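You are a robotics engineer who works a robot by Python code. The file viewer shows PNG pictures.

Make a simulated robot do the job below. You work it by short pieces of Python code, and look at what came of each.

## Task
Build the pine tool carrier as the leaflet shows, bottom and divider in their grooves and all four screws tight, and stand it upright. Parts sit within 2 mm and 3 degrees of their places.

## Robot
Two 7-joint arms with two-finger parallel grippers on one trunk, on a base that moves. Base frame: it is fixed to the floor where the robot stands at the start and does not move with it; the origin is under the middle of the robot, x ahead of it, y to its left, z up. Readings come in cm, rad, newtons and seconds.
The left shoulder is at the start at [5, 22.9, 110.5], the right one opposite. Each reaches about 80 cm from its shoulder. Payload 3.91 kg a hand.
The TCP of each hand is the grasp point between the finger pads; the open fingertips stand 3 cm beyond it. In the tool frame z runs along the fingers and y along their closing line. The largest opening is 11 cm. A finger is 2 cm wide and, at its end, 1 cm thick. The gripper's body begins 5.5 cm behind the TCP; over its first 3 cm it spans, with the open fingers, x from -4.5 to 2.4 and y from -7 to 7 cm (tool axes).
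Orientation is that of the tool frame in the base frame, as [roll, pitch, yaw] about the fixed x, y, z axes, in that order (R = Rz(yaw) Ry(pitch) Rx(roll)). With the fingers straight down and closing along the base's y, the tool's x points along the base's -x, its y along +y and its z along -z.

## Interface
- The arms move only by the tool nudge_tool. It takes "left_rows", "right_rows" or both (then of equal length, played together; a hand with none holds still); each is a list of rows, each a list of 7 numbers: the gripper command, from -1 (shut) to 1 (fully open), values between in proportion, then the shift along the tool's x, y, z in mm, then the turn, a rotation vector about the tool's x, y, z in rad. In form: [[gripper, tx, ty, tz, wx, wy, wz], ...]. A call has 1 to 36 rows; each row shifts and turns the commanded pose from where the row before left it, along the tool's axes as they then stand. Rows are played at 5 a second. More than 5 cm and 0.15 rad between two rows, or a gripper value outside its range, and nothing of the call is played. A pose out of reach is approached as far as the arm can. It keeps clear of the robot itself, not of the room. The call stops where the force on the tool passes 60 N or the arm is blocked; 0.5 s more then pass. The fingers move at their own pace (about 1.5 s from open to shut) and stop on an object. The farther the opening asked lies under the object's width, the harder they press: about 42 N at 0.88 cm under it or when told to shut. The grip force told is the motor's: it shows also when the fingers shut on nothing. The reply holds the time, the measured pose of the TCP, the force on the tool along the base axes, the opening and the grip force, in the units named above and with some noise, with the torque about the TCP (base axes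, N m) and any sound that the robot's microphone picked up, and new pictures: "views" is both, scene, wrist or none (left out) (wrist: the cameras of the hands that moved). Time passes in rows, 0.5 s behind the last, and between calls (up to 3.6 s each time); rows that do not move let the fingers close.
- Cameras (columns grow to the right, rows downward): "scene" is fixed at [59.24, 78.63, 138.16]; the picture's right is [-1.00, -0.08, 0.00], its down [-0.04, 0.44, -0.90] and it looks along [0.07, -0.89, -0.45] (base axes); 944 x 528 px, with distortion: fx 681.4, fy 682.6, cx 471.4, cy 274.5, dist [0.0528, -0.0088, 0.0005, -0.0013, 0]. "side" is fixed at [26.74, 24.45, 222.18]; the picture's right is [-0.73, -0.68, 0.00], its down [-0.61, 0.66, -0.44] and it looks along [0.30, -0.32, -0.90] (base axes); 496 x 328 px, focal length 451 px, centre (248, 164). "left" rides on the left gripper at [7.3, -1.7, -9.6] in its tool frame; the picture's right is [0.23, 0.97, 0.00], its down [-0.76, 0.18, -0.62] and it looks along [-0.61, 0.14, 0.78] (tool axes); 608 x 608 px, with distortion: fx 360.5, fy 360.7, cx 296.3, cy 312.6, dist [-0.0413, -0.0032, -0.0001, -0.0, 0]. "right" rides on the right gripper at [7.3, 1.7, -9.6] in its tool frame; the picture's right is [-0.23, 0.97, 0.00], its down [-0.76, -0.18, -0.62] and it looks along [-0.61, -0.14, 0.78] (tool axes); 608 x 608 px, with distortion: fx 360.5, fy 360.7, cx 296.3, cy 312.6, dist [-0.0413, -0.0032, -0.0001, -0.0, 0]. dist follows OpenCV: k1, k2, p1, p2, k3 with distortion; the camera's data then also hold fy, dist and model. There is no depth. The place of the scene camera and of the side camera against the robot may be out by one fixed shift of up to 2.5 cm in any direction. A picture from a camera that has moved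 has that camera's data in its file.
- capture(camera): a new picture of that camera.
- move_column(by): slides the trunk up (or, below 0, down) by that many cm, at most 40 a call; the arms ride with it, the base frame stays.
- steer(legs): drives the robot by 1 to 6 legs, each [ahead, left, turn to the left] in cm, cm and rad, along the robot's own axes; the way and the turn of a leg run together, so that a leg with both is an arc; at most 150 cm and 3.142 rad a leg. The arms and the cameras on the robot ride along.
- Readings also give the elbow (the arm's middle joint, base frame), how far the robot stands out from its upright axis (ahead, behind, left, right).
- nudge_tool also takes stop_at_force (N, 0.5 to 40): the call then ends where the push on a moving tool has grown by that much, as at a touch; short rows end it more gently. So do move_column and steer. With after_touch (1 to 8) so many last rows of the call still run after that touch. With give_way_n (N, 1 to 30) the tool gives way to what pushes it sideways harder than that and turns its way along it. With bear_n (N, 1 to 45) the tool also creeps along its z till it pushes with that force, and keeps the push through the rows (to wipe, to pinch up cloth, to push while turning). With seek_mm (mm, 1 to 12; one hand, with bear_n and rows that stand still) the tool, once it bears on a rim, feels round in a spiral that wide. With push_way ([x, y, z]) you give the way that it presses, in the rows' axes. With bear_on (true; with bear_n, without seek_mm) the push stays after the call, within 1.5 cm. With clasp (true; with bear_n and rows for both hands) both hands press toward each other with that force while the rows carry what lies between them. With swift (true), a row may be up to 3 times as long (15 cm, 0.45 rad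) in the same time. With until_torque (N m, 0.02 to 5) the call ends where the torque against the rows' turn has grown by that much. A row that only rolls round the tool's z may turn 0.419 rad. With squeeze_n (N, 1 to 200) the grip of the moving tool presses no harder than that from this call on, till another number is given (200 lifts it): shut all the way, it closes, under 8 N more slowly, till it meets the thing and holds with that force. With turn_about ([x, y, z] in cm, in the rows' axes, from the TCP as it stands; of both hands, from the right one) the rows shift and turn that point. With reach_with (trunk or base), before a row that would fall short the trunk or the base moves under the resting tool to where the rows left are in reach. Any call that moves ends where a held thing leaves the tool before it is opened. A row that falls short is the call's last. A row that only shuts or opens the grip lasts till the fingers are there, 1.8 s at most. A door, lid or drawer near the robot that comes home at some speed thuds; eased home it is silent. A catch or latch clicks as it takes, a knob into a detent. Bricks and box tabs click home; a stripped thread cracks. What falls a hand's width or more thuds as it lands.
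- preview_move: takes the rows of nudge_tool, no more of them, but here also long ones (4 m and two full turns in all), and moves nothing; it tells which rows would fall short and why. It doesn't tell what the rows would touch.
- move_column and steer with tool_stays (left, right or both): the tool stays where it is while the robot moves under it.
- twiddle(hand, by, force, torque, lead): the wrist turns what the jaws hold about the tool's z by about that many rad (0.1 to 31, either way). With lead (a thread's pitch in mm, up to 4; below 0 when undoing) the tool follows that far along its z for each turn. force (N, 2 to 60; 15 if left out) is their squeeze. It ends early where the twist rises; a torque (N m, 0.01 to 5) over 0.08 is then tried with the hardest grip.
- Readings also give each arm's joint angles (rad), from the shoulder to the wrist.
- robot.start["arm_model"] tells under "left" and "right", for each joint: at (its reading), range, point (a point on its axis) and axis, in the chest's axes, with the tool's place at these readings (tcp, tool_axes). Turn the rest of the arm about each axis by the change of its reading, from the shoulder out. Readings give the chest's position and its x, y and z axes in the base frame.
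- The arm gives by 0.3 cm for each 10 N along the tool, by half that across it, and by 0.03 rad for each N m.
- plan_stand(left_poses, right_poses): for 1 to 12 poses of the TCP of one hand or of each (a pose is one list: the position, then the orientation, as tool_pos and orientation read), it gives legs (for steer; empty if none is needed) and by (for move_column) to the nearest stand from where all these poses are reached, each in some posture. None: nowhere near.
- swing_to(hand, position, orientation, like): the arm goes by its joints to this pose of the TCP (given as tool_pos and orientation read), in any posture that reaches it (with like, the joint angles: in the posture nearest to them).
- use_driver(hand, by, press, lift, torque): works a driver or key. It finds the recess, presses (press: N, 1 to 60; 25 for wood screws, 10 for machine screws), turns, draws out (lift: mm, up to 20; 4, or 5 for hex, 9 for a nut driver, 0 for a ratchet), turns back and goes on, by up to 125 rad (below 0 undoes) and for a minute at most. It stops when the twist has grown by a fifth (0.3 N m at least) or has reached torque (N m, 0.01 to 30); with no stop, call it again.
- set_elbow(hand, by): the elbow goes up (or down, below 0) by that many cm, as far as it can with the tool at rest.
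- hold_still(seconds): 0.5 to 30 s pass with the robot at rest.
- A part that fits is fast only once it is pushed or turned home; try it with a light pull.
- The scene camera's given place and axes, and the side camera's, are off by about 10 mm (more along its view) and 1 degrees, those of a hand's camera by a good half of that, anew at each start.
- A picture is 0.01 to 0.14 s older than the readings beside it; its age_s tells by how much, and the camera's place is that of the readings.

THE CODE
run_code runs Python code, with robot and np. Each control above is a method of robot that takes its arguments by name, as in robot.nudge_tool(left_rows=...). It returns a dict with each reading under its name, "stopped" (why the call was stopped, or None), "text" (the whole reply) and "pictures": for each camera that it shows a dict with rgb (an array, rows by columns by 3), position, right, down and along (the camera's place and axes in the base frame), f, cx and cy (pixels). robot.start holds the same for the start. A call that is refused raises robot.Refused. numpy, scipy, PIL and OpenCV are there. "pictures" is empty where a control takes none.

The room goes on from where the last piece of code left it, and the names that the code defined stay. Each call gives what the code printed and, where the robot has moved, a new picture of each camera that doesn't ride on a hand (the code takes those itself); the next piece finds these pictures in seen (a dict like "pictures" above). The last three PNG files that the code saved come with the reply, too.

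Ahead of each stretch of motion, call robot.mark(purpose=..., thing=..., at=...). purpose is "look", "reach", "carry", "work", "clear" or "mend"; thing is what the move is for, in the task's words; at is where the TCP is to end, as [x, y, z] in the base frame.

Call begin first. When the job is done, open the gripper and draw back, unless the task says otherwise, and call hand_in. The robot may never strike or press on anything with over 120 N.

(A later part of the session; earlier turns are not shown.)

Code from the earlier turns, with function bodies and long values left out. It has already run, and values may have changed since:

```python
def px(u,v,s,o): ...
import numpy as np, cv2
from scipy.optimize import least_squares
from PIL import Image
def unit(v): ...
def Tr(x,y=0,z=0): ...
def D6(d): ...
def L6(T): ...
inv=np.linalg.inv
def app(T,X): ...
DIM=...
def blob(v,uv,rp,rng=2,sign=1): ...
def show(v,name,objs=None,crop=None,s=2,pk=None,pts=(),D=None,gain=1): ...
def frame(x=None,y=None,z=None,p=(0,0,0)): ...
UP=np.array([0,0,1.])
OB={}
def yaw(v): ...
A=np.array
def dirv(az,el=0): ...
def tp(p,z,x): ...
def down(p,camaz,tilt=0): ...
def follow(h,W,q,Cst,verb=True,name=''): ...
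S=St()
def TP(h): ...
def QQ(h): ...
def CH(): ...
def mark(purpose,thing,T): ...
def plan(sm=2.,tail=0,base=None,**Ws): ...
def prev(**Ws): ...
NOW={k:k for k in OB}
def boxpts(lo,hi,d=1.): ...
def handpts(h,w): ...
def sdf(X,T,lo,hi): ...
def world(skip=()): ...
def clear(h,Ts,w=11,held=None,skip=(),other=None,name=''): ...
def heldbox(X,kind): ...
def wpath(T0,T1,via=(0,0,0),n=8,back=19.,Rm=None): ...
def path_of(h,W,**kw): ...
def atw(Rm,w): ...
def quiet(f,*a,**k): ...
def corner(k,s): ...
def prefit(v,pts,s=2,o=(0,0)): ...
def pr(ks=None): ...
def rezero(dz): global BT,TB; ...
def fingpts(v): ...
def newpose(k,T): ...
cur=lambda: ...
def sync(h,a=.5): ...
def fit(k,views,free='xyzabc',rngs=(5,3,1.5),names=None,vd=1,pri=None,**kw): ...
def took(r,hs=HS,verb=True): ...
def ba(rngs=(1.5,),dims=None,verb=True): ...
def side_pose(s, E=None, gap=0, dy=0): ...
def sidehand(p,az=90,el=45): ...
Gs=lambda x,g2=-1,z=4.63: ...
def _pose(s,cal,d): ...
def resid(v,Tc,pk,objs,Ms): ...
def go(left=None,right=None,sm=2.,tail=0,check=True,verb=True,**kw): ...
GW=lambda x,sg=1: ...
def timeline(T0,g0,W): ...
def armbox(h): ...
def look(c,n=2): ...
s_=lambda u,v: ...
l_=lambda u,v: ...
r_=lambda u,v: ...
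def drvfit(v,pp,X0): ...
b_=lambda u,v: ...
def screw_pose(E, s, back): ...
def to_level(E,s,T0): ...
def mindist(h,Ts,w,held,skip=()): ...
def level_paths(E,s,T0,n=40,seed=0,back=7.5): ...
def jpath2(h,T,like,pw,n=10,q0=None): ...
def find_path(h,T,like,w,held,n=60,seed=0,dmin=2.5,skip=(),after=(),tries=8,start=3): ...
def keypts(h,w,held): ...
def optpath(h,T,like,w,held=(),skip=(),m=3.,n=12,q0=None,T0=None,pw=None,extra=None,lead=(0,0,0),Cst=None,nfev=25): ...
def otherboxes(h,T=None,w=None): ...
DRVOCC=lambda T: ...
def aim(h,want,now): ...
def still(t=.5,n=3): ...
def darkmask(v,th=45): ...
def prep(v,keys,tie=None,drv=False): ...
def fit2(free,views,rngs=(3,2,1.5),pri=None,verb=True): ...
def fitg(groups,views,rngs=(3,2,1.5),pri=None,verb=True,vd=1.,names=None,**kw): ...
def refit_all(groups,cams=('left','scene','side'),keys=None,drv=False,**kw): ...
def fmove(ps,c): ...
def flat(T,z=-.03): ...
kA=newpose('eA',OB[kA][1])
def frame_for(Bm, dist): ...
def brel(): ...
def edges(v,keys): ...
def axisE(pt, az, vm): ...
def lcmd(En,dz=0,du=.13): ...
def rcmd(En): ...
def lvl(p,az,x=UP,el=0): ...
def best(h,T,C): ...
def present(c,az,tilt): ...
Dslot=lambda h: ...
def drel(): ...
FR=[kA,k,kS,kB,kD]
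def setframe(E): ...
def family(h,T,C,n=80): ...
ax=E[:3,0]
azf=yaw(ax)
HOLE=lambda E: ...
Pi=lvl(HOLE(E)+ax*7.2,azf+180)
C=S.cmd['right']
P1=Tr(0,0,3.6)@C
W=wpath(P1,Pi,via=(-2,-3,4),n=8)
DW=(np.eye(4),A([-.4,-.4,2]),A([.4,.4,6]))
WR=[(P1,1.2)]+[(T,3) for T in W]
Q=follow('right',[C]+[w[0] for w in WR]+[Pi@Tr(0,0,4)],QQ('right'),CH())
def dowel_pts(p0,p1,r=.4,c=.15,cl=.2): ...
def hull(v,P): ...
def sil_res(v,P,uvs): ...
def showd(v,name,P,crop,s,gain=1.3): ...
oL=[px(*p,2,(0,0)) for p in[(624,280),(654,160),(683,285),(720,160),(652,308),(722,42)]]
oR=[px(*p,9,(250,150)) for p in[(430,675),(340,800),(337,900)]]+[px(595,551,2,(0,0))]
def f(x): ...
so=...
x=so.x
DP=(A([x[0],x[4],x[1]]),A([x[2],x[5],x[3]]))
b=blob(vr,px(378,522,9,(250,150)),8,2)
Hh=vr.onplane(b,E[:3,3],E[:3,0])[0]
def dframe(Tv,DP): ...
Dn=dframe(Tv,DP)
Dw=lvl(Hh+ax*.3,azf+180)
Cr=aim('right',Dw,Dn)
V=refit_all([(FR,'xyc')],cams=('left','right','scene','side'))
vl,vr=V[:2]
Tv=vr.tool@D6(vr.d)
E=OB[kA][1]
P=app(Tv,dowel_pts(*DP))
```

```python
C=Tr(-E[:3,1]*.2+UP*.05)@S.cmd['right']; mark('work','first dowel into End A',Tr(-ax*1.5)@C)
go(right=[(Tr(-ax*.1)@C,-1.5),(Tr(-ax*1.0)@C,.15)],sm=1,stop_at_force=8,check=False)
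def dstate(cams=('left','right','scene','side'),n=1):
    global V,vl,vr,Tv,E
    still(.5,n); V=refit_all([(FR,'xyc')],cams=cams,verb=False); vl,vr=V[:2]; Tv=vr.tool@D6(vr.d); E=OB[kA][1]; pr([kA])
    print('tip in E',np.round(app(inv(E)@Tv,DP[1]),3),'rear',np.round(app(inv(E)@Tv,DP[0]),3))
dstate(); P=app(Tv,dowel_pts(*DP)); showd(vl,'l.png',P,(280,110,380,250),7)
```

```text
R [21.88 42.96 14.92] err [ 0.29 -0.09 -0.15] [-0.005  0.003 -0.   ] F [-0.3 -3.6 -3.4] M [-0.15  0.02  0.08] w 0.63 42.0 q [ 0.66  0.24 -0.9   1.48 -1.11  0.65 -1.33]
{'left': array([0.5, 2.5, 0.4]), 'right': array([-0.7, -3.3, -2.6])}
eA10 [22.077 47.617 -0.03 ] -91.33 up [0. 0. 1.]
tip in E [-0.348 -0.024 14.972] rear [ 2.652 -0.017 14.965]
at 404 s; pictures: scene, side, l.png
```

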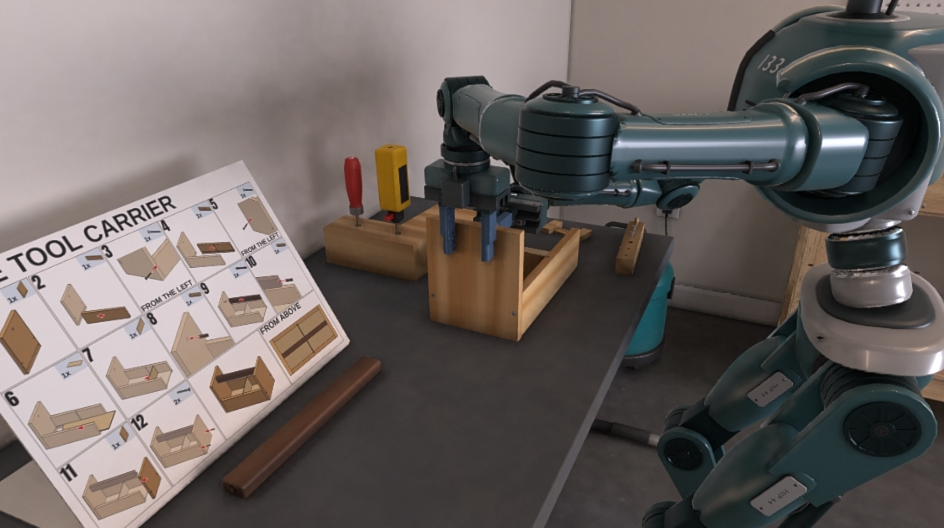

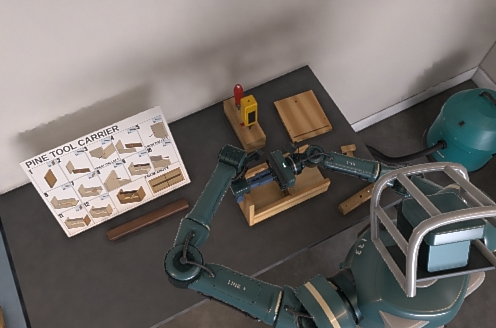

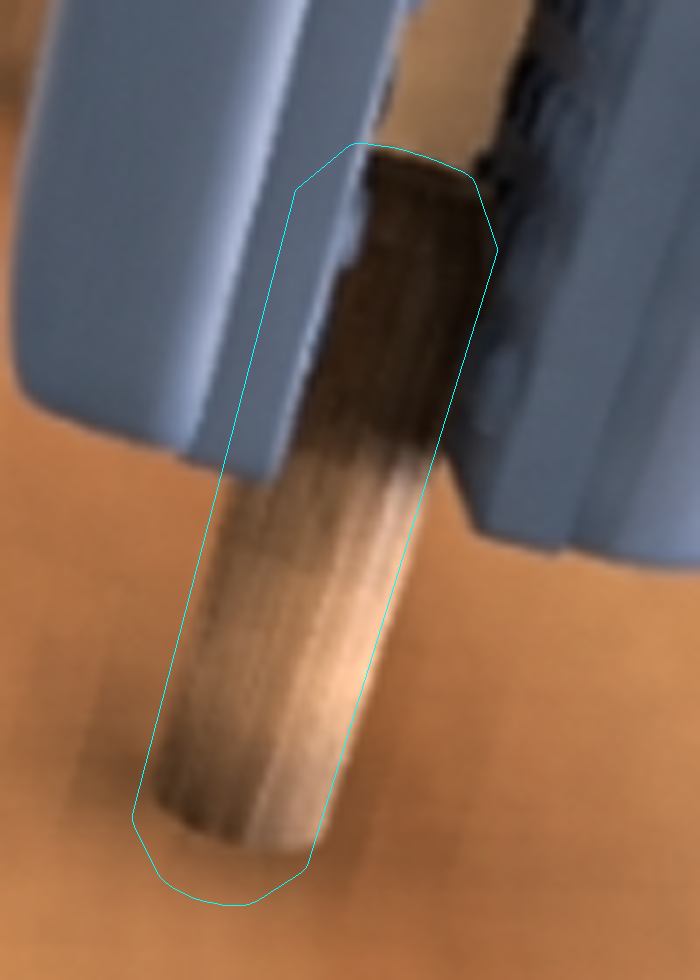

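```python
def bear(h,N,n=8,rows=None,**kw):
    T0=TP(h); g=S.g[h]
    r=robot.nudge_tool(**{h+'_rows':rows or [[g,0,0,0,0,0,0]]*n},bear_n=N,**kw); S.cmd.pop(h,None); took(r); S.cmd[h]=TP(h)
    print('went',np.round(L6(inv(T0)@TP(h)),3)); return r
g=S.g['right']
r=bear('right',25,rows=[[g,-.4,0,0,0,0,0]]+[[g,0,0,0,0,0,0]]*7)
print([l for l in r['text'].split('\n') if not l.startswith(('left','right','chest','robot'))])
dstate(); P=app(Tv,dowel_pts(*DP)); showd(vl,'l.png',P,(280,110,380,250),7)
```

```text
STOP: None {'left_mean force': [6.67, 12.95, 0.44], 'right_mean force': [-7.75, -13.77, -2.31]}
L [22.23 50.81 16.14] err [ 0.07  0.76 -0.16] [0.004 0.006 0.009] F [ 2.9 19.3  0.4] M [-0.14  0.07 -0.09] w 4.98 0.1 q [ 1.7   0.75 -1.72  1.7  -1.49  1.5  -0.71]
R [22.08 44.45 14.87]  F [ -3.6 -20.7  -1.6] M [-0.06  0.05  0.06] w 0.63 41.9 q [ 0.67  0.2  -0.91  1.44 -1.12  0.64 -1.33]
went [-0.081  0.145  1.49  -0.001  0.     0.   ]
['clock: 406.3', 'trunk travel left (down, up): [-38.6, 11.7]', 'stands out: [53.9, 29.5, 49.1, 34.6]']
{'left': array([ 2.5, 19.3,  0.9]), 'right': array([ -3.2, -20.2,  -1.4])}
eA10 [22.151 47.627 -0.03 ] -90.94 up [0. 0. 1.]
tip in E [-1.847 -0.022 14.939] rear [ 1.154 -0.042 14.936]
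at 407 s; pictures: scene, side, l.png
```

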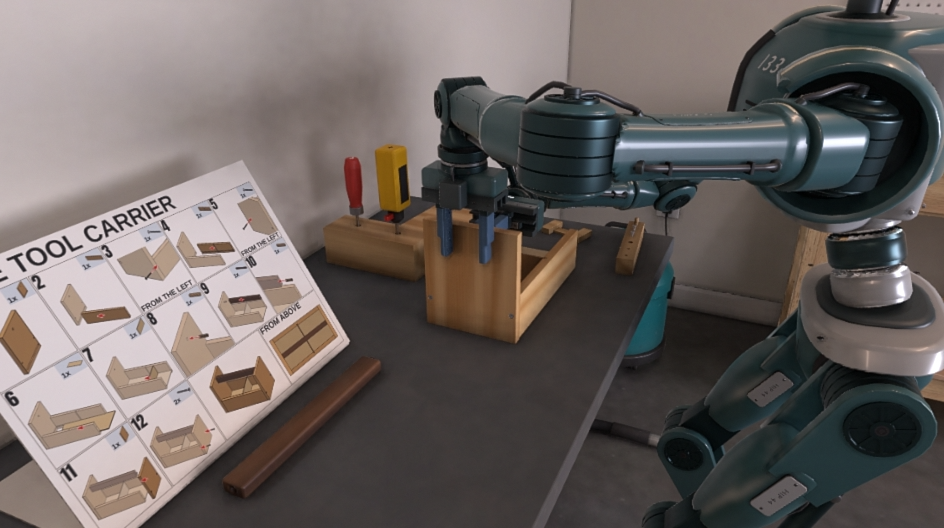

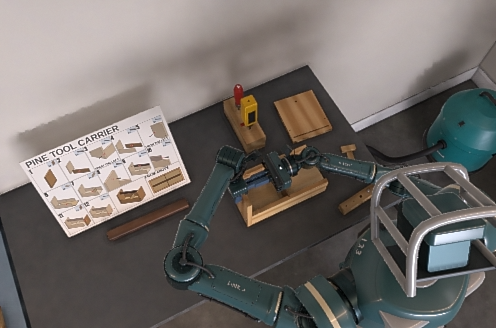

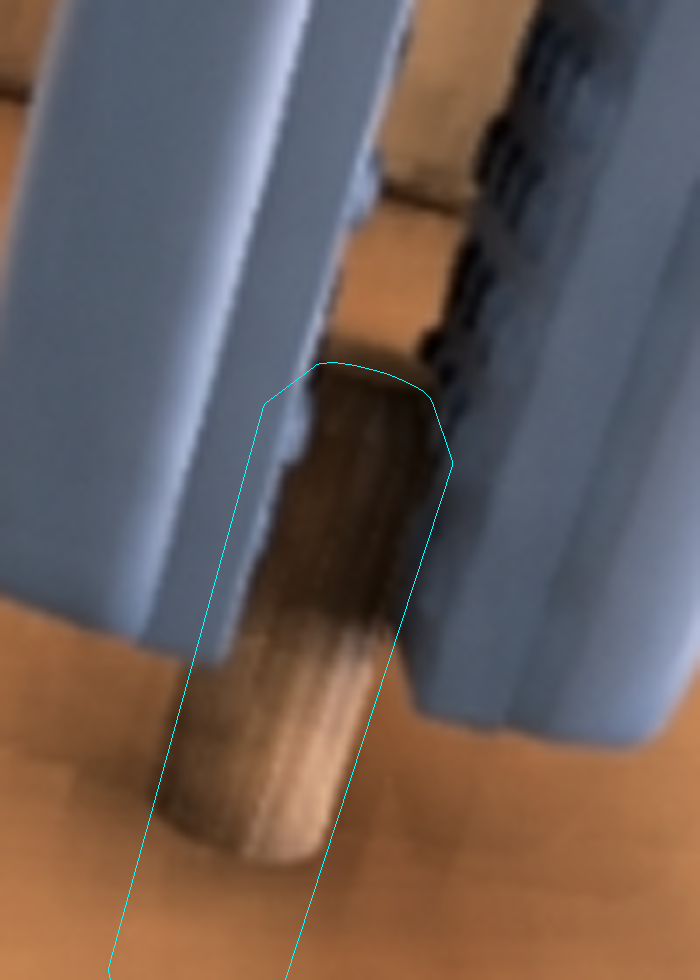

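```python
setframe(Tr(.05,.7,0)@OB[kA][1]); 
for v in V: v.d[:]=0
fitg([(FR,'xyc')],V,rngs=(5,3,2,1.5)); E=OB[kA][1]; vl,vr=V[:2]; Tv=vr.tool@D6(vr.d)
print('tip in E',np.round(app(inv(E)@Tv,DP[1]),3),'rear',np.round(app(inv(E)@Tv,DP[0]),3))
def prot(v,uv):  # protrusion from the top of the dowel's end face
    X=v.onh(uv,14.92+.25)[0]; return np.round(app(inv(OB[kA][1]),X),2)
print('rear rim',prot(vl,px(375,343,7,(280,110))))
P=app(E,dowel_pts(A([1.9,0,14.95]),A([0,0,14.95]),c=.15)); showd(vl,'l.png',P,(280,110,380,250),7)
```

```text
fit [('left', 456, 0.27), ('right', 265, 0.1), ('scene', 148, 0.19), ('side', 69, 0.16)]
eA10 [22.17  48.359 -0.03 ] -91.0 up [0. 0. 1.]
   sd xyc [0.016 0.028 0.001]
tip in E [-1.013 -0.013 14.973] rear [ 1.987 -0.028 14.968]
rear rim [ 2.14  0.02 15.2 ]
at 407 s; pictures: l.png
```

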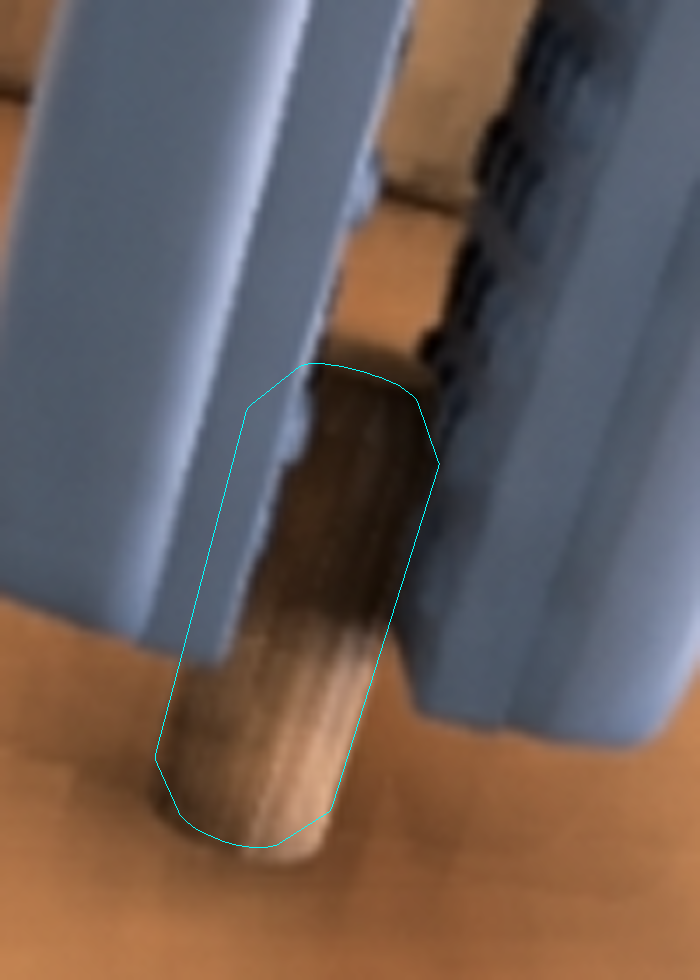

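```python
L0=TP('left'); r=bear('right',32,n=8); dl=TP('left')[:3,3]-L0[:3,3]
setframe(Tr(dl[0],dl[1],0)@OB[kA][1]); dstate()
P=app(E,dowel_pts(A([2.0,0,14.95]),A([-1,0,14.95]),c=.15)); showd(vl,'l.png',P,(280,110,380,250),7)
```

```text
STOP: None {'left_mean force': [10.41, 19.74, 0.82], 'right_mean force': [-11.76, -21.13, -0.86]}
L [22.29 51.04 16.21] err [ 0.12  1.   -0.09] [0.004 0.006 0.009] F [ 3.9 24.7  1.7] M [-0.16  0.15 -0.14] w 4.98 0.1 q [ 1.7   0.75 -1.72  1.7  -1.49  1.5  -0.72]
R [22.04 45.6  14.93]  F [ -4.2 -27.3  -1.4] M [-0.05  0.02  0.23] w 0.63 42.6 q [ 0.69  0.17 -0.92  1.41 -1.13  0.63 -1.33]
went [ 0.038 -0.07   1.137  0.002 -0.004  0.   ]
{'left': array([ 3.3, 24.5,  0.9]), 'right': array([ -4.1, -27.1,  -1.4])}
eA10 [22.233 48.549 -0.03 ] -91.02 up [0. 0. 1.]
tip in E [-2.105 -0.096 14.963] rear [ 0.896 -0.107 14.972]
at 409 s; pictures: scene, side, l.png
```

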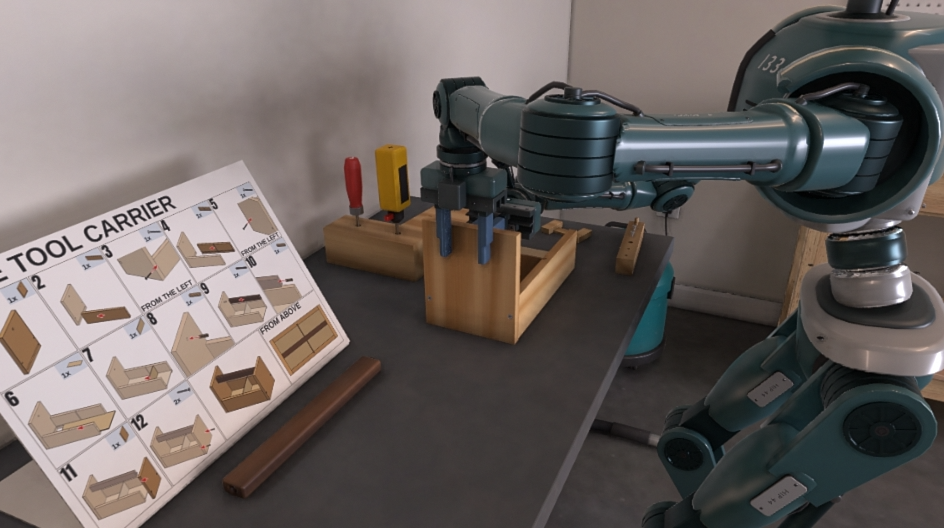

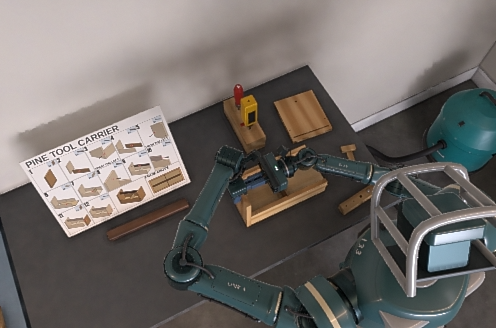

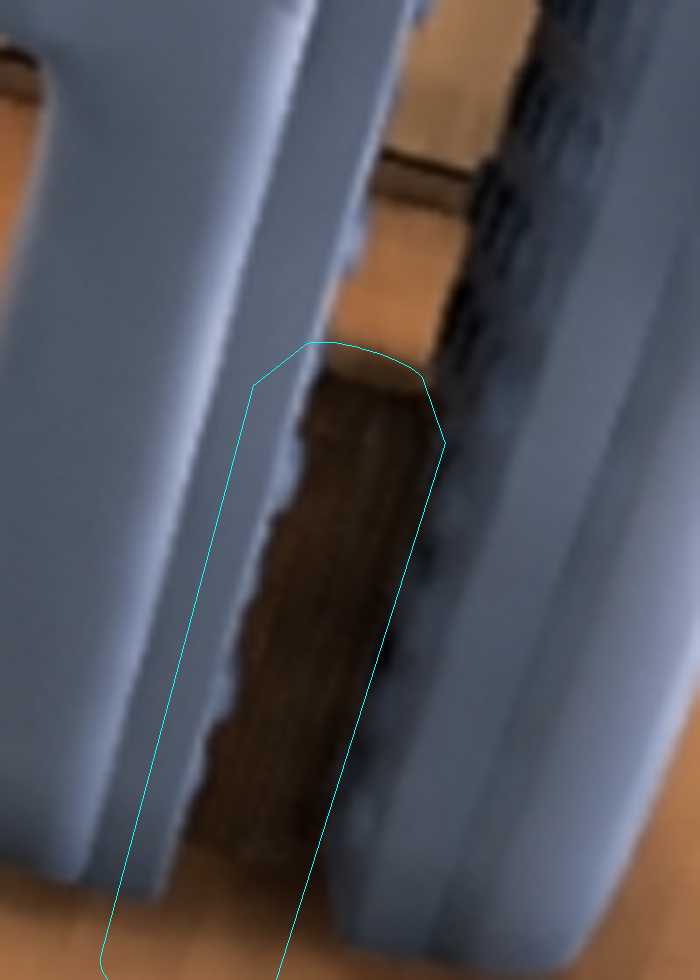

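```python
C=S.cmd['right']; mark('work','first dowel (light pull)',Tr(ax*2.4)@C); R0=TP('right'); E0=OB[kA][1]
go(right=[(Tr(ax*2.5-E[:3,1]*.1)@C,.4)],sm=1,tail=2,check=False)
dl=TP('right')[:3,3]-R0[:3,3]; setframe(Tr(dl[0],dl[1],0)@E0); dstate()
P=app(E,dowel_pts(A([2.0,0,14.95]),A([-1,0,14.95]),c=.15)); showd(vl,'l.png',P,(230,70,430,250),5)
```

```text
STOP: None {'left_mean force': [-0.13, 0.34, 0.11], 'right_mean force': [0.62, 1.5, -3.27]}
R [21.8  44.27 14.98] err [-0.08  1.17  0.05] [ 0.003 -0.    -0.001] F [-0.   1.3 -2.6] M [-0.08 -0.03  0.05] w 0.63 41.5 q [ 0.67  0.21 -0.92  1.46 -1.13  0.63 -1.32]
{'left': array([-0.1, -0.1,  0.6]), 'right': array([-0. ,  1.4, -3. ])}
eA10 [21.926 47.222 -0.03 ] -91.19 up [0. 0. 1.]
tip in E [-2.113 -0.098 14.965] rear [ 0.888 -0.088 14.971]
at 412 s; pictures: scene, side, l.png
```

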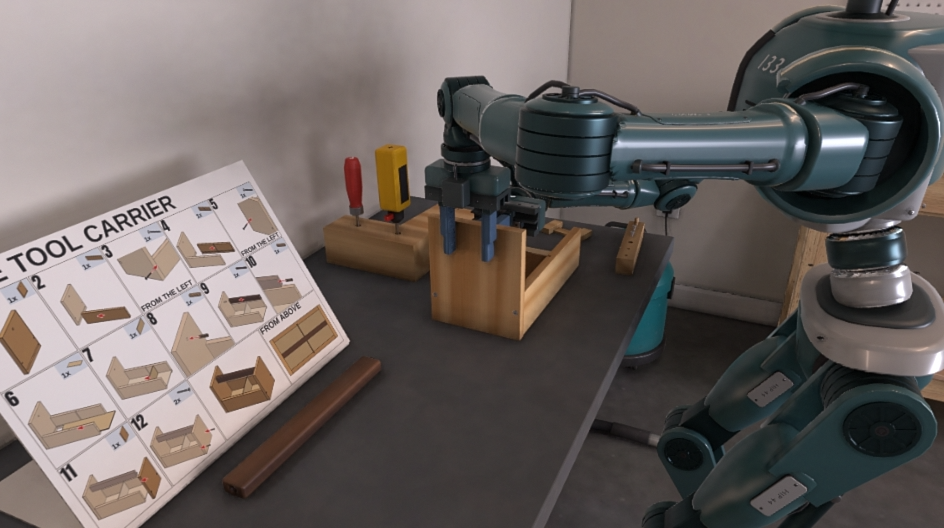

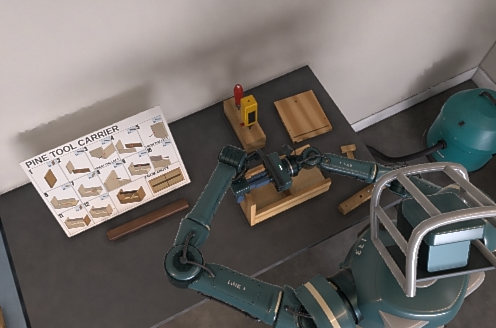

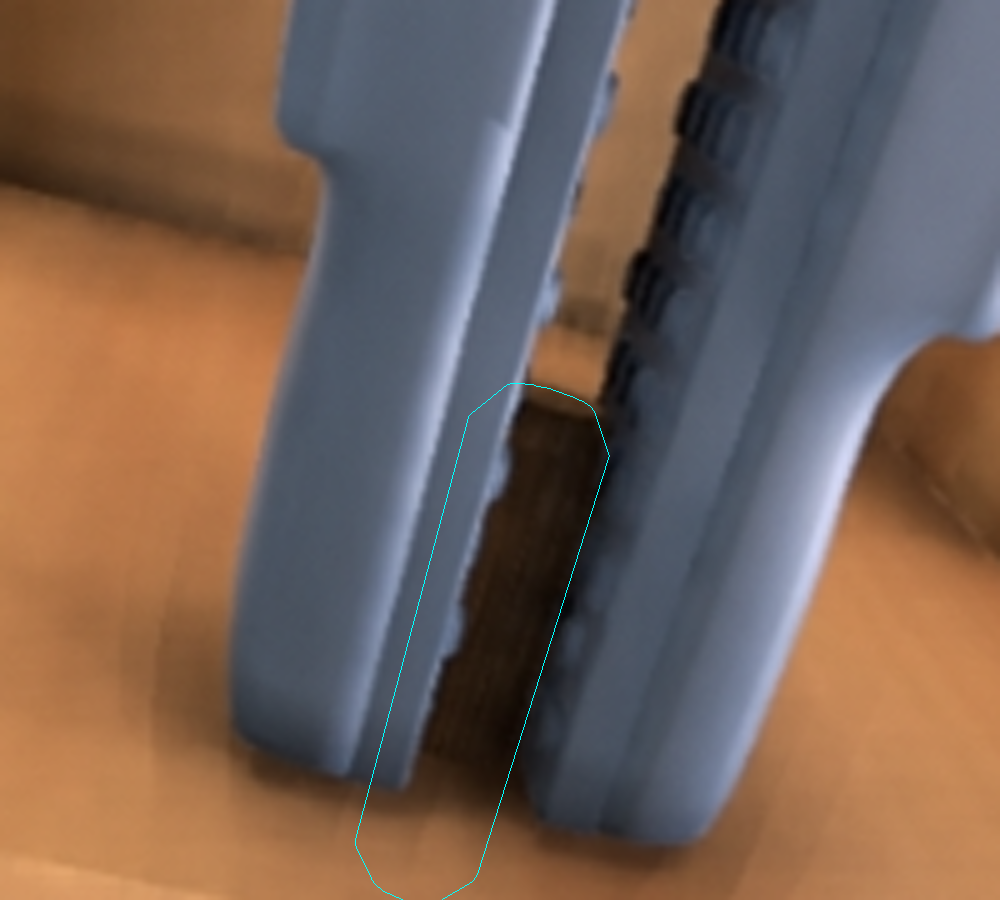

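```python
E=OB[kA][1]; ax=E[:3,0]; azf=yaw(ax); CL=S.cmd['left']; CR=TP('right'); S.cmd['right']=CR
Hn=OB['han'][1]; Lp=down(np.r_[app(Hn,[-1.5,0,0])[:2],3.25],88.46-180); XH=inv(Lp)@Hn; print(np.round(XH,2))
Lh=tp((0,0,0),dirv(azf,-45),dirv(azf-90)); Lh[:3,3]=A([21.7,26,17.5])-Lh[:3,:3]@XH[:3,3]; Hh_=Lh@XH
Rg=tp(Hh_[:3,3]+dirv(azf+90)*1.7-dirv(azf+180,-45)*.5,dirv(azf+180,-45),dirv(azf+90)); Rg0=Rg@Tr(0,0,-6)
WL=[(Tr(-ax*2)@CL,2,5.4),(Tr(-3,-6,8)@Lp,4,5.4),(Tr(0,0,4)@Lp,3,5.4)]
R1=CR@Tr(0,0,-5); WR=[(CR,-2,2.4),(R1,2,4.5)]+[(T,3,4.5) for T in wpath(R1,Rg0,via=(0,0,0),n=6)]
Q=follow('right',[CR]+[w[0] for w in WR]+[Rg],QQ('right'),CH()); print(np.round(Q[::3],2))
pl=plan(left=WL,right=WR); clear('left',pl['left'][0][2:],5.4); clear('right',pl['right'][0][5:],4.5)
prev(left=WL+[Lp],right=WR+[Rg])
```

```text
[[-1.    0.    0.   -1.5 ]
 [-0.    0.   -1.   -0.  ]
 [ 0.   -1.    0.    2.35]
 [ 0.    0.    0.    1.  ]]
 right err 0.000 jump 0.17 marg [1.53 0.61 1.14 0.7  1.53 0.97 1.67] q [ 1.38  0.77 -1.42  1.78 -1.28  0.93  0.95] elbow [  7. -13.  30.]
[[ 0.67  0.21 -0.92  1.46 -1.12  0.63 -1.32]
 [ 0.63  0.34 -0.87  1.56 -1.07  0.68 -1.33]
 [ 0.77  0.47 -1.    1.64 -1.15  0.54 -0.86]
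 [ 0.96  0.6  -1.17  1.71 -1.24  0.47 -0.36]
 [ 1.13  0.7  -1.3   1.76 -1.32  0.51  0.08]
 [ 1.25  0.78 -1.35  1.79 -1.32  0.65  0.42]
 [ 1.35  0.84 -1.37  1.81 -1.26  0.83  0.68]
 [ 1.44  0.89 -1.37  1.81 -1.17  1.03  0.9 ]
 [ 1.38  0.77 -1.42  1.78 -1.28  0.93  0.95]]
clear left  [('fing', 'eA', 1.3, 0), ('fing', 'han', 2.7, 18), ('fing', 'leaflet', 4.0, 18), ('body', 'eA', 4.2, 1), ('fing', 'table', 4.2, 18)]
clear right  [('body', 'sB', 2.8, 0), ('body', 'sA', 2.8, 0), ('body', 'div', 2.9, 0), ('fing', 'eA', 3.6, 0)]
preview 21 rows: every row is in reach
at 412 s; pictures: scene, side
```

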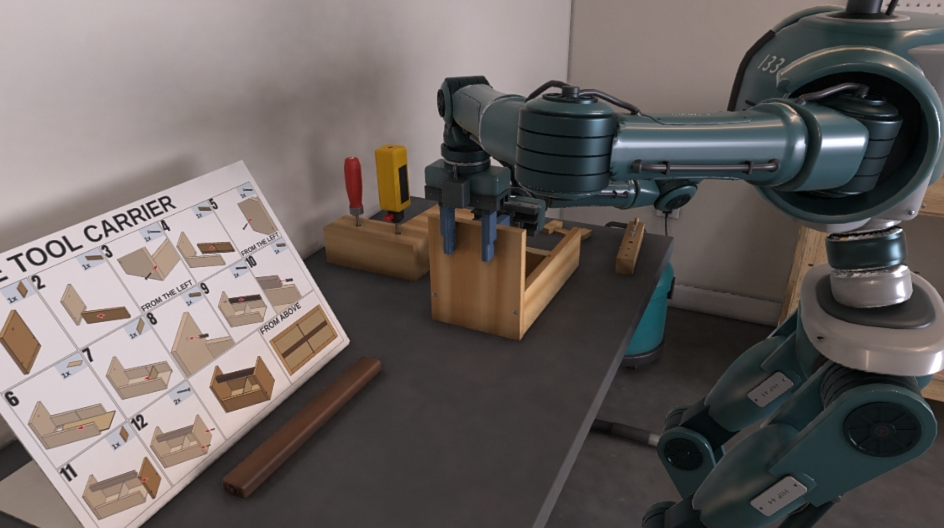

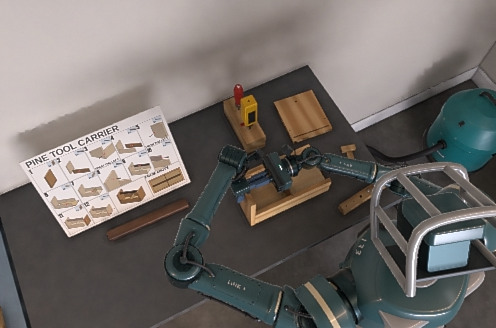

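```python
mark('reach','handle',Lp)
go(left=WL,right=WR,tail=1); still(.5,1)
V=refit_all([(FR,'xyc'),(['han'],'xyc')],cams=('left','right','scene','side'),inner=False)
show(V[0],'l.png',cur()); show(V[1],'r.png',cur())
```

```text
preview 20 rows: every row is in reach
L [30.83 76.    7.1 ] err [-0.11  0.15 -0.15] [-0.003  0.001  0.005] F [0.3 0.3 0.1] M [-0.02  0.    0.  ] w 5.35 0.1 q [ 1.46  0.74 -1.7   0.75 -1.48  1.38 -1.66]
R [23.33 21.25 21.94] err [ 0.02 -0.12 -0.16] [ 0.008 -0.004 -0.005] F [ 0.1  0.1 -0.1] M [0.02 0.02 0.03] w 4.54 0.1 q [ 1.41  0.89 -1.35  1.81 -1.18  1.03  0.9 ]
{'left': array([-0.1,  0.3, -0.1]), 'right': array([-0.1,  0.1,  0. ])}
fit [('left', 166, 0.09), ('right', 438, 0.22), ('scene', 173, 0.46), ('side', 99, 0.17)]
eA10 [21.921 47.284 -0.03 ] -91.26 up [0. 0. 1.]
   sd xyc [0.017 0.028 0.001]
han [31.207 77.308  0.9  ] 88.79 up [0. 1. 0.]
   sd xyc [0.023 0.058 0.001]
at 418 s; pictures: scene, side, l.png, r.png
```

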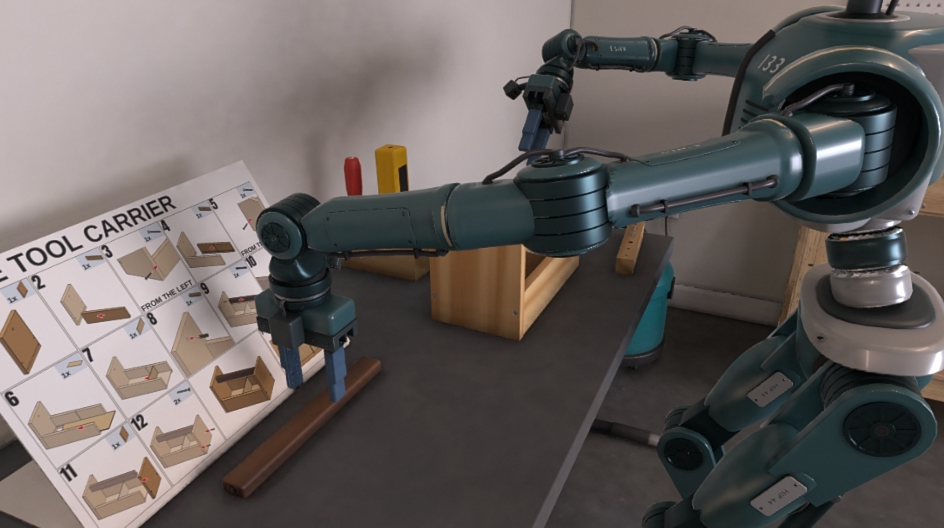

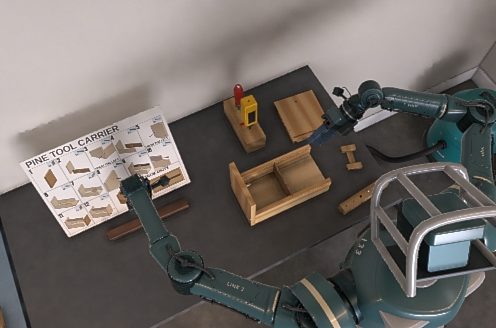

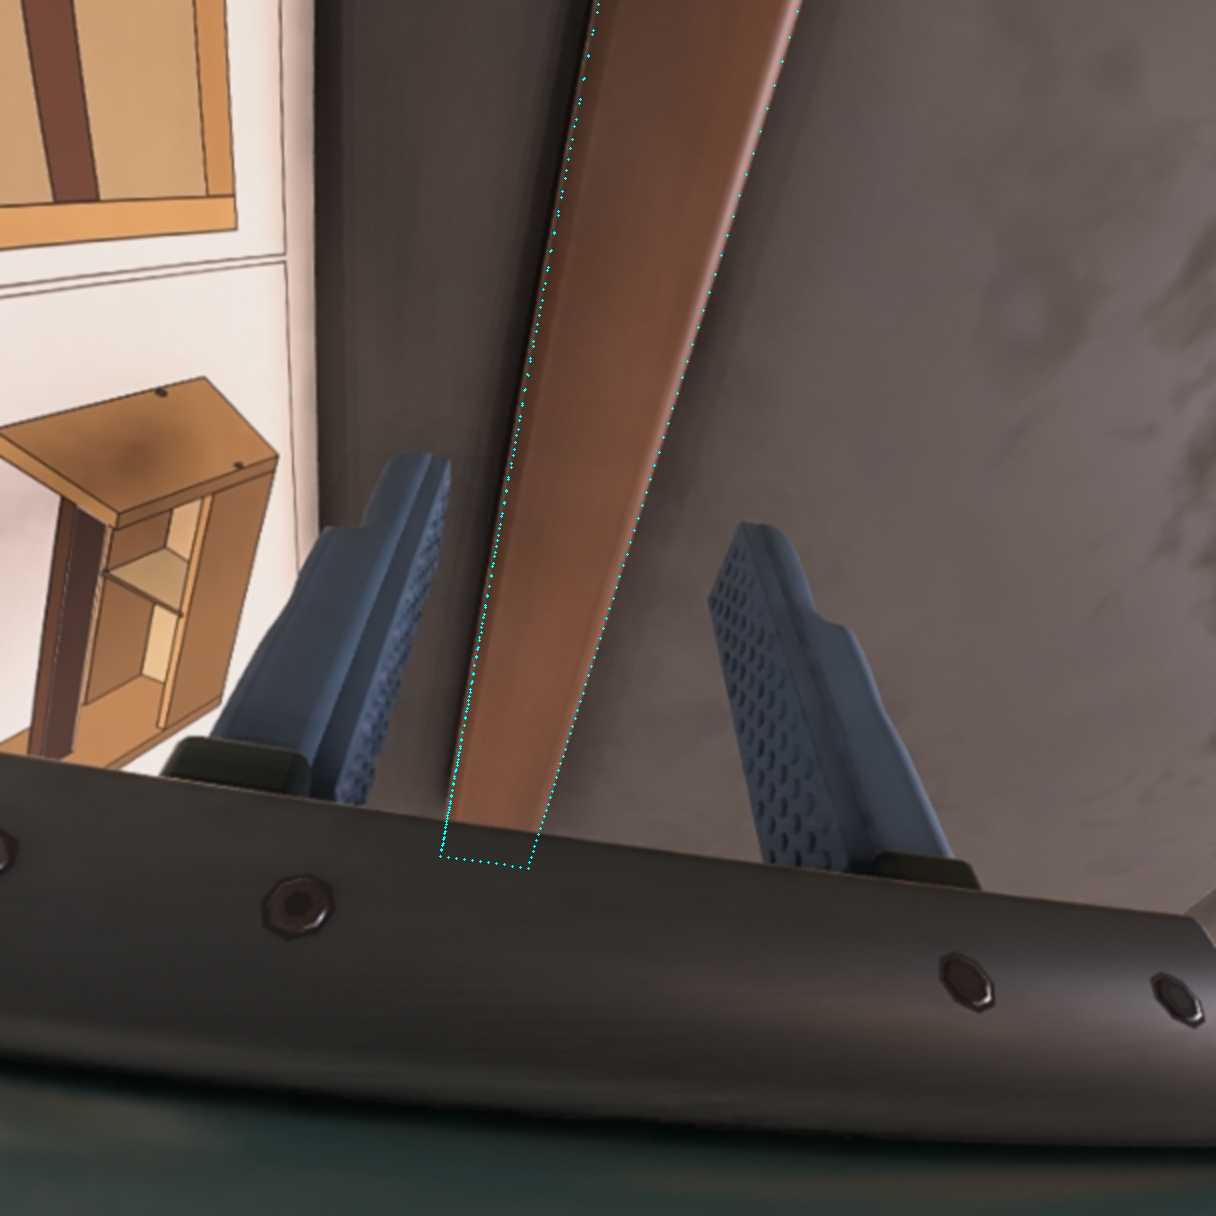

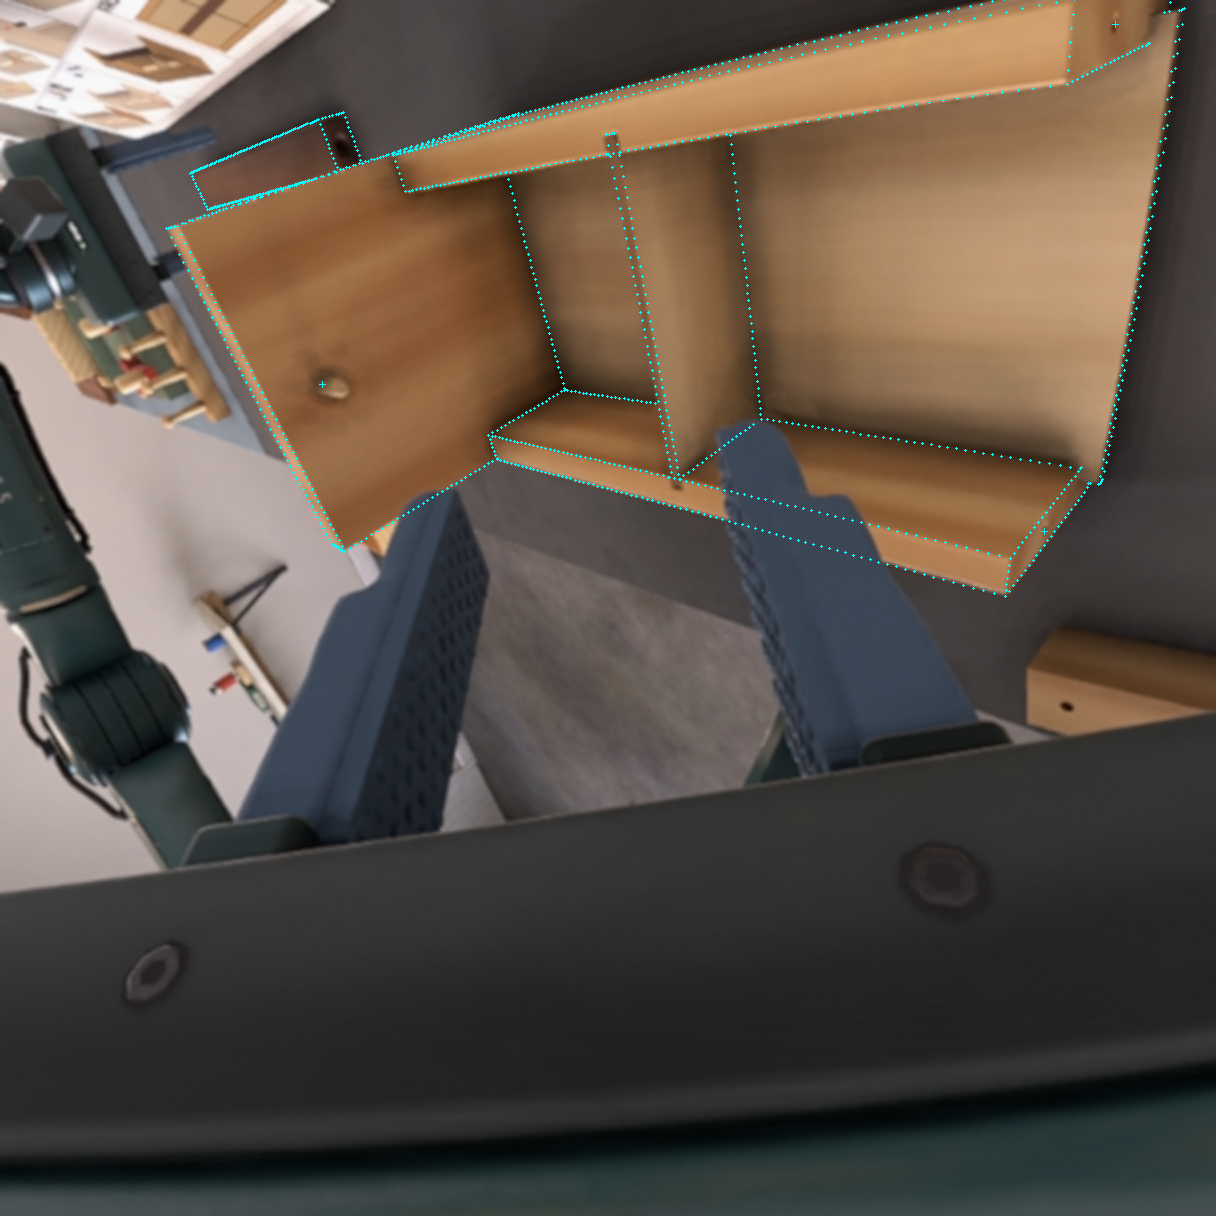

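```python
import inspect,glob
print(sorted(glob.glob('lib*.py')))
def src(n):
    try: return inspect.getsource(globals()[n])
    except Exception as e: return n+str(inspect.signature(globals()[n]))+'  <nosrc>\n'
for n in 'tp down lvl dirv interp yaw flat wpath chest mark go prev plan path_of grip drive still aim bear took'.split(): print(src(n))
```

```text
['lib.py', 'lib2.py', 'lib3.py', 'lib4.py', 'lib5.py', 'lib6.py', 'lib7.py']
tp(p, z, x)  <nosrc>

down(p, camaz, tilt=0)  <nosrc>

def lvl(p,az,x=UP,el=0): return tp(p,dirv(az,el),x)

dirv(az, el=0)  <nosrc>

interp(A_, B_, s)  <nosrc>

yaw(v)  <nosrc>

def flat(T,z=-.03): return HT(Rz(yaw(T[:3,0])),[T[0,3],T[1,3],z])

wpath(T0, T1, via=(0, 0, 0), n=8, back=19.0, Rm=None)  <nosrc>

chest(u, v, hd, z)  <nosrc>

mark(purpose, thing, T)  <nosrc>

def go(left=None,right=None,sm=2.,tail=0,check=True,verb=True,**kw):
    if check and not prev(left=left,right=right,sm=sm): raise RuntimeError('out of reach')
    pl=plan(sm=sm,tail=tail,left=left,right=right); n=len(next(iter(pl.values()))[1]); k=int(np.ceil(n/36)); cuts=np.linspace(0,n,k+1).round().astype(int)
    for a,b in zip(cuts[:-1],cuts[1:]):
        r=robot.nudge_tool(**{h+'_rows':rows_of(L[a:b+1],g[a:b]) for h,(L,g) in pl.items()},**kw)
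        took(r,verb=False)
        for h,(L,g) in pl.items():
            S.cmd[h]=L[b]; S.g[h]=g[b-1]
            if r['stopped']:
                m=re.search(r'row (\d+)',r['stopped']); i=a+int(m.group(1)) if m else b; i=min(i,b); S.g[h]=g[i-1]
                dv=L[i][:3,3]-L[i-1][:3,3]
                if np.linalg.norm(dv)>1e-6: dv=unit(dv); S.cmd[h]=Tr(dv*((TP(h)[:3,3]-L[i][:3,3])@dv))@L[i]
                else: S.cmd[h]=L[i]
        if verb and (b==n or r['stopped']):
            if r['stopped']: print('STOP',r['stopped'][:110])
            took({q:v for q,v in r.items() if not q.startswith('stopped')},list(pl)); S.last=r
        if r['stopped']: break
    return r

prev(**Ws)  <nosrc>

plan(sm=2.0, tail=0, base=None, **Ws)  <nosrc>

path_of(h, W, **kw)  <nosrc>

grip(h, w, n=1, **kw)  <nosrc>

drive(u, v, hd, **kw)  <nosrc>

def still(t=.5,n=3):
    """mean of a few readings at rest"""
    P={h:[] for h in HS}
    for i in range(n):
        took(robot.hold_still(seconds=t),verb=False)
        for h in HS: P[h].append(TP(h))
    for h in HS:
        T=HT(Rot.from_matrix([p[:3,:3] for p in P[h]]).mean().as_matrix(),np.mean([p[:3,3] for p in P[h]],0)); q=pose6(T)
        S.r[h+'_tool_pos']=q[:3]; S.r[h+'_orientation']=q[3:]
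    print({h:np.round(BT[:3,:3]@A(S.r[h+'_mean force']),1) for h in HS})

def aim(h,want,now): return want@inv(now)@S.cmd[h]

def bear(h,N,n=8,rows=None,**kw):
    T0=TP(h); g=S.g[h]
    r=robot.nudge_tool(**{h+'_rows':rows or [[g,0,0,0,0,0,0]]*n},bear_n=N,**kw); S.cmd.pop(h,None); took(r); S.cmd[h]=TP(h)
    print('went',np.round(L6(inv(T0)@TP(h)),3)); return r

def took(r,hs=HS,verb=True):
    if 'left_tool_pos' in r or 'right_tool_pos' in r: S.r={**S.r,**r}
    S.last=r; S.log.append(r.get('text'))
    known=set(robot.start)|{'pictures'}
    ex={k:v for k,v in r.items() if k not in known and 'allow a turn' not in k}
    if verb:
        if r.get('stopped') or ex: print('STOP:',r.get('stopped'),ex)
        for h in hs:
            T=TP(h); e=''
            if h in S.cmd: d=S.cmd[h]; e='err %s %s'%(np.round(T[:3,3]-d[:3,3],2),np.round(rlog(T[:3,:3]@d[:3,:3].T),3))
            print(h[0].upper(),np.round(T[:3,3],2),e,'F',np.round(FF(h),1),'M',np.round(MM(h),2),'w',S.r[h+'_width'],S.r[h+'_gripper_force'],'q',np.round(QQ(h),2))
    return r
at 418 s; pictures: none, as the robot has not moved
```

```python
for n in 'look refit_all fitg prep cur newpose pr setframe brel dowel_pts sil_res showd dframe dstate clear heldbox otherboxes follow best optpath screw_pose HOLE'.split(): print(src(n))
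print(DIM)
for k in OB: print(k,OB[k][0],np.round(OB[k][1][:3,3],2), np.round(OB[k][1][:3,0],3))
print(NOW)
```

```text
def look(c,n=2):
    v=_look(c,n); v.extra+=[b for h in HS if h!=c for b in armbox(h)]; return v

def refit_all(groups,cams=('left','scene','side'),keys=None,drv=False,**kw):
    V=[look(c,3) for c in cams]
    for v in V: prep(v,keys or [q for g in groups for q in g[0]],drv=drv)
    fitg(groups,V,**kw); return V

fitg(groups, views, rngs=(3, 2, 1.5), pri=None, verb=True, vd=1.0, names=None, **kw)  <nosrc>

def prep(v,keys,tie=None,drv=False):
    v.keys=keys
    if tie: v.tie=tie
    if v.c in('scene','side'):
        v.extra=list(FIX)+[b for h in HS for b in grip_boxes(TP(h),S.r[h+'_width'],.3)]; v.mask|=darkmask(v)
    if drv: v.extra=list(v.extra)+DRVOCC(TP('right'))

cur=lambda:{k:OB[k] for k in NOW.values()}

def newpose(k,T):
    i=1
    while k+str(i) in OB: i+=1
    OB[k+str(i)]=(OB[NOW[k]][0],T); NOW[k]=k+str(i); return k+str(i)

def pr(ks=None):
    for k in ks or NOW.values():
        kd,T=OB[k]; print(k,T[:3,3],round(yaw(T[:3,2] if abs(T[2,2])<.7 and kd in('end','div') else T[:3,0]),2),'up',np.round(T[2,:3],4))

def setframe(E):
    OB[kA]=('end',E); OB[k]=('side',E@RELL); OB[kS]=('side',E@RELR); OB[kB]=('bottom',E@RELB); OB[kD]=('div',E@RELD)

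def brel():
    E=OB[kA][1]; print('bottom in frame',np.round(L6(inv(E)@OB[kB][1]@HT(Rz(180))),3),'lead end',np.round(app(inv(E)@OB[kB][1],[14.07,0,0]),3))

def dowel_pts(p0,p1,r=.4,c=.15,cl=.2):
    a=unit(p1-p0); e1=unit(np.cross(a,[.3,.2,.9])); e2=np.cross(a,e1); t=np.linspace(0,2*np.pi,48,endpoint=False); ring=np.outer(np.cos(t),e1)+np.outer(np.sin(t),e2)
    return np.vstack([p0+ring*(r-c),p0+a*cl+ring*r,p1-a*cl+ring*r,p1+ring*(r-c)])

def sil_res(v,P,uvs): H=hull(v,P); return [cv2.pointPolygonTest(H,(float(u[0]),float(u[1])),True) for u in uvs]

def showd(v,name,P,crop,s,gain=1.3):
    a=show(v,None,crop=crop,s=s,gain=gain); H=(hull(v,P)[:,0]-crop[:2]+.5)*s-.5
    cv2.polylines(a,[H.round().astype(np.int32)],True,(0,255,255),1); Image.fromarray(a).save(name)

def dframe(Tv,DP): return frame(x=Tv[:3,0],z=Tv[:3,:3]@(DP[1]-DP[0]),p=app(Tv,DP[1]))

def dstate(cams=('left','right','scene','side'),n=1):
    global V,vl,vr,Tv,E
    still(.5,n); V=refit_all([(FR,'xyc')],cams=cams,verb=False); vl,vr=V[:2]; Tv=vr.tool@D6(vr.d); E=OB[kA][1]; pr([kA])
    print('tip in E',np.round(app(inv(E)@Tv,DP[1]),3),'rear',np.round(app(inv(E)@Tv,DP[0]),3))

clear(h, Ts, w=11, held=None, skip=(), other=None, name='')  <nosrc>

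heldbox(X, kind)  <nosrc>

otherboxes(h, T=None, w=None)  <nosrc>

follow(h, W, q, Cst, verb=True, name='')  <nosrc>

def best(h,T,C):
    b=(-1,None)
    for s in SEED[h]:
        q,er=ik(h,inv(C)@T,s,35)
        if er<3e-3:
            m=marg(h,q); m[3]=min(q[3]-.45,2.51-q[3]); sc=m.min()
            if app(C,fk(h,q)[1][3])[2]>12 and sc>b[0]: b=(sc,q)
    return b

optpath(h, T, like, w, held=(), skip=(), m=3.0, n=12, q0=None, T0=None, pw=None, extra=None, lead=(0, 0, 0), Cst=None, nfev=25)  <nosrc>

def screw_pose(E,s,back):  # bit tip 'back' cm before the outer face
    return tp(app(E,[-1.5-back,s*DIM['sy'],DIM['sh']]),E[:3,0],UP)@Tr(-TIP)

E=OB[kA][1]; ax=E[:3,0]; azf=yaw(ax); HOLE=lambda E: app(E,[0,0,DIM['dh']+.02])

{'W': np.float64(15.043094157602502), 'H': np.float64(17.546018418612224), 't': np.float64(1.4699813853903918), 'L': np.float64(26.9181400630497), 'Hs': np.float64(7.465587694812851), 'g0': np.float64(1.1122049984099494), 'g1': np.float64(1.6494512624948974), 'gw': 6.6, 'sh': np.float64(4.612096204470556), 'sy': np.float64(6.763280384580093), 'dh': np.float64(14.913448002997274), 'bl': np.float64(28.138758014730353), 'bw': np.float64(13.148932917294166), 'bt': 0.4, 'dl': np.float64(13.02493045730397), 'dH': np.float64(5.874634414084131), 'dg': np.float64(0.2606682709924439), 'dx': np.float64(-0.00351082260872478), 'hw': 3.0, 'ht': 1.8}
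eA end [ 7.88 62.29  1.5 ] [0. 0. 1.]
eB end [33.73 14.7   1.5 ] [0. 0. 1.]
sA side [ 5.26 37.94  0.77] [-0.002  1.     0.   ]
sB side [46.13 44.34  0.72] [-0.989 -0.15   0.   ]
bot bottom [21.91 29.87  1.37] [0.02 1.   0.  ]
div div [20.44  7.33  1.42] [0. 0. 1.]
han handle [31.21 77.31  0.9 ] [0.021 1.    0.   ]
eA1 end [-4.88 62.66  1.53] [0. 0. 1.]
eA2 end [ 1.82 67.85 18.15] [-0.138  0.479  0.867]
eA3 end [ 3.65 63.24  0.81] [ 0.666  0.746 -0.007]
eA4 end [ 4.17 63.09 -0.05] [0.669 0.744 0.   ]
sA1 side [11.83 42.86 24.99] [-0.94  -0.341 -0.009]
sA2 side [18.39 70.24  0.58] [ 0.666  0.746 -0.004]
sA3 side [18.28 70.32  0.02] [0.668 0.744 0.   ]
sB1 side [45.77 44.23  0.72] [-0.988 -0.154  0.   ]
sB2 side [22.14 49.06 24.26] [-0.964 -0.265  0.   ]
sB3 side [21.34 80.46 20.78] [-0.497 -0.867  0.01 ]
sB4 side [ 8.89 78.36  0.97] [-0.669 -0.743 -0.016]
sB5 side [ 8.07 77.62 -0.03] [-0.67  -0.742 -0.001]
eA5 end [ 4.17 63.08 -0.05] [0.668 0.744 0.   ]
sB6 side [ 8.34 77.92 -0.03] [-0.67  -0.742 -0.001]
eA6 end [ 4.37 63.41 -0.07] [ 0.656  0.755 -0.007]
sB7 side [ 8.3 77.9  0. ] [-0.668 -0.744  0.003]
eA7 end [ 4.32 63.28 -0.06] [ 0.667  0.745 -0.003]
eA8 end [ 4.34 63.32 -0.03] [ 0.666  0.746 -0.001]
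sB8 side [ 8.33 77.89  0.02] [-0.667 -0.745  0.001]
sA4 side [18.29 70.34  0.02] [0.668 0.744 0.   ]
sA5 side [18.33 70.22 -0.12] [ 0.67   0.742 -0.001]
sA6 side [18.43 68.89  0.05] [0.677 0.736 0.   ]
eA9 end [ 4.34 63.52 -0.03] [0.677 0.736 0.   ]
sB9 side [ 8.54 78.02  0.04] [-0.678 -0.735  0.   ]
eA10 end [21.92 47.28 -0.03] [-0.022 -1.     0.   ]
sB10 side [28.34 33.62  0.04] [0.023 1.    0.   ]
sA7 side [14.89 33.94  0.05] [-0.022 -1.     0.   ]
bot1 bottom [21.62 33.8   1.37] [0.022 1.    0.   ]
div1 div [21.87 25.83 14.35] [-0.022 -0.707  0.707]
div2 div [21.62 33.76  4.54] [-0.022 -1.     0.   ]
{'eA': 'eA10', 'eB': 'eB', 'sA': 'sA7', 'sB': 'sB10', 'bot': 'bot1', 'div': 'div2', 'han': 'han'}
at 418 s; pictures: none, as the robot has not moved
```

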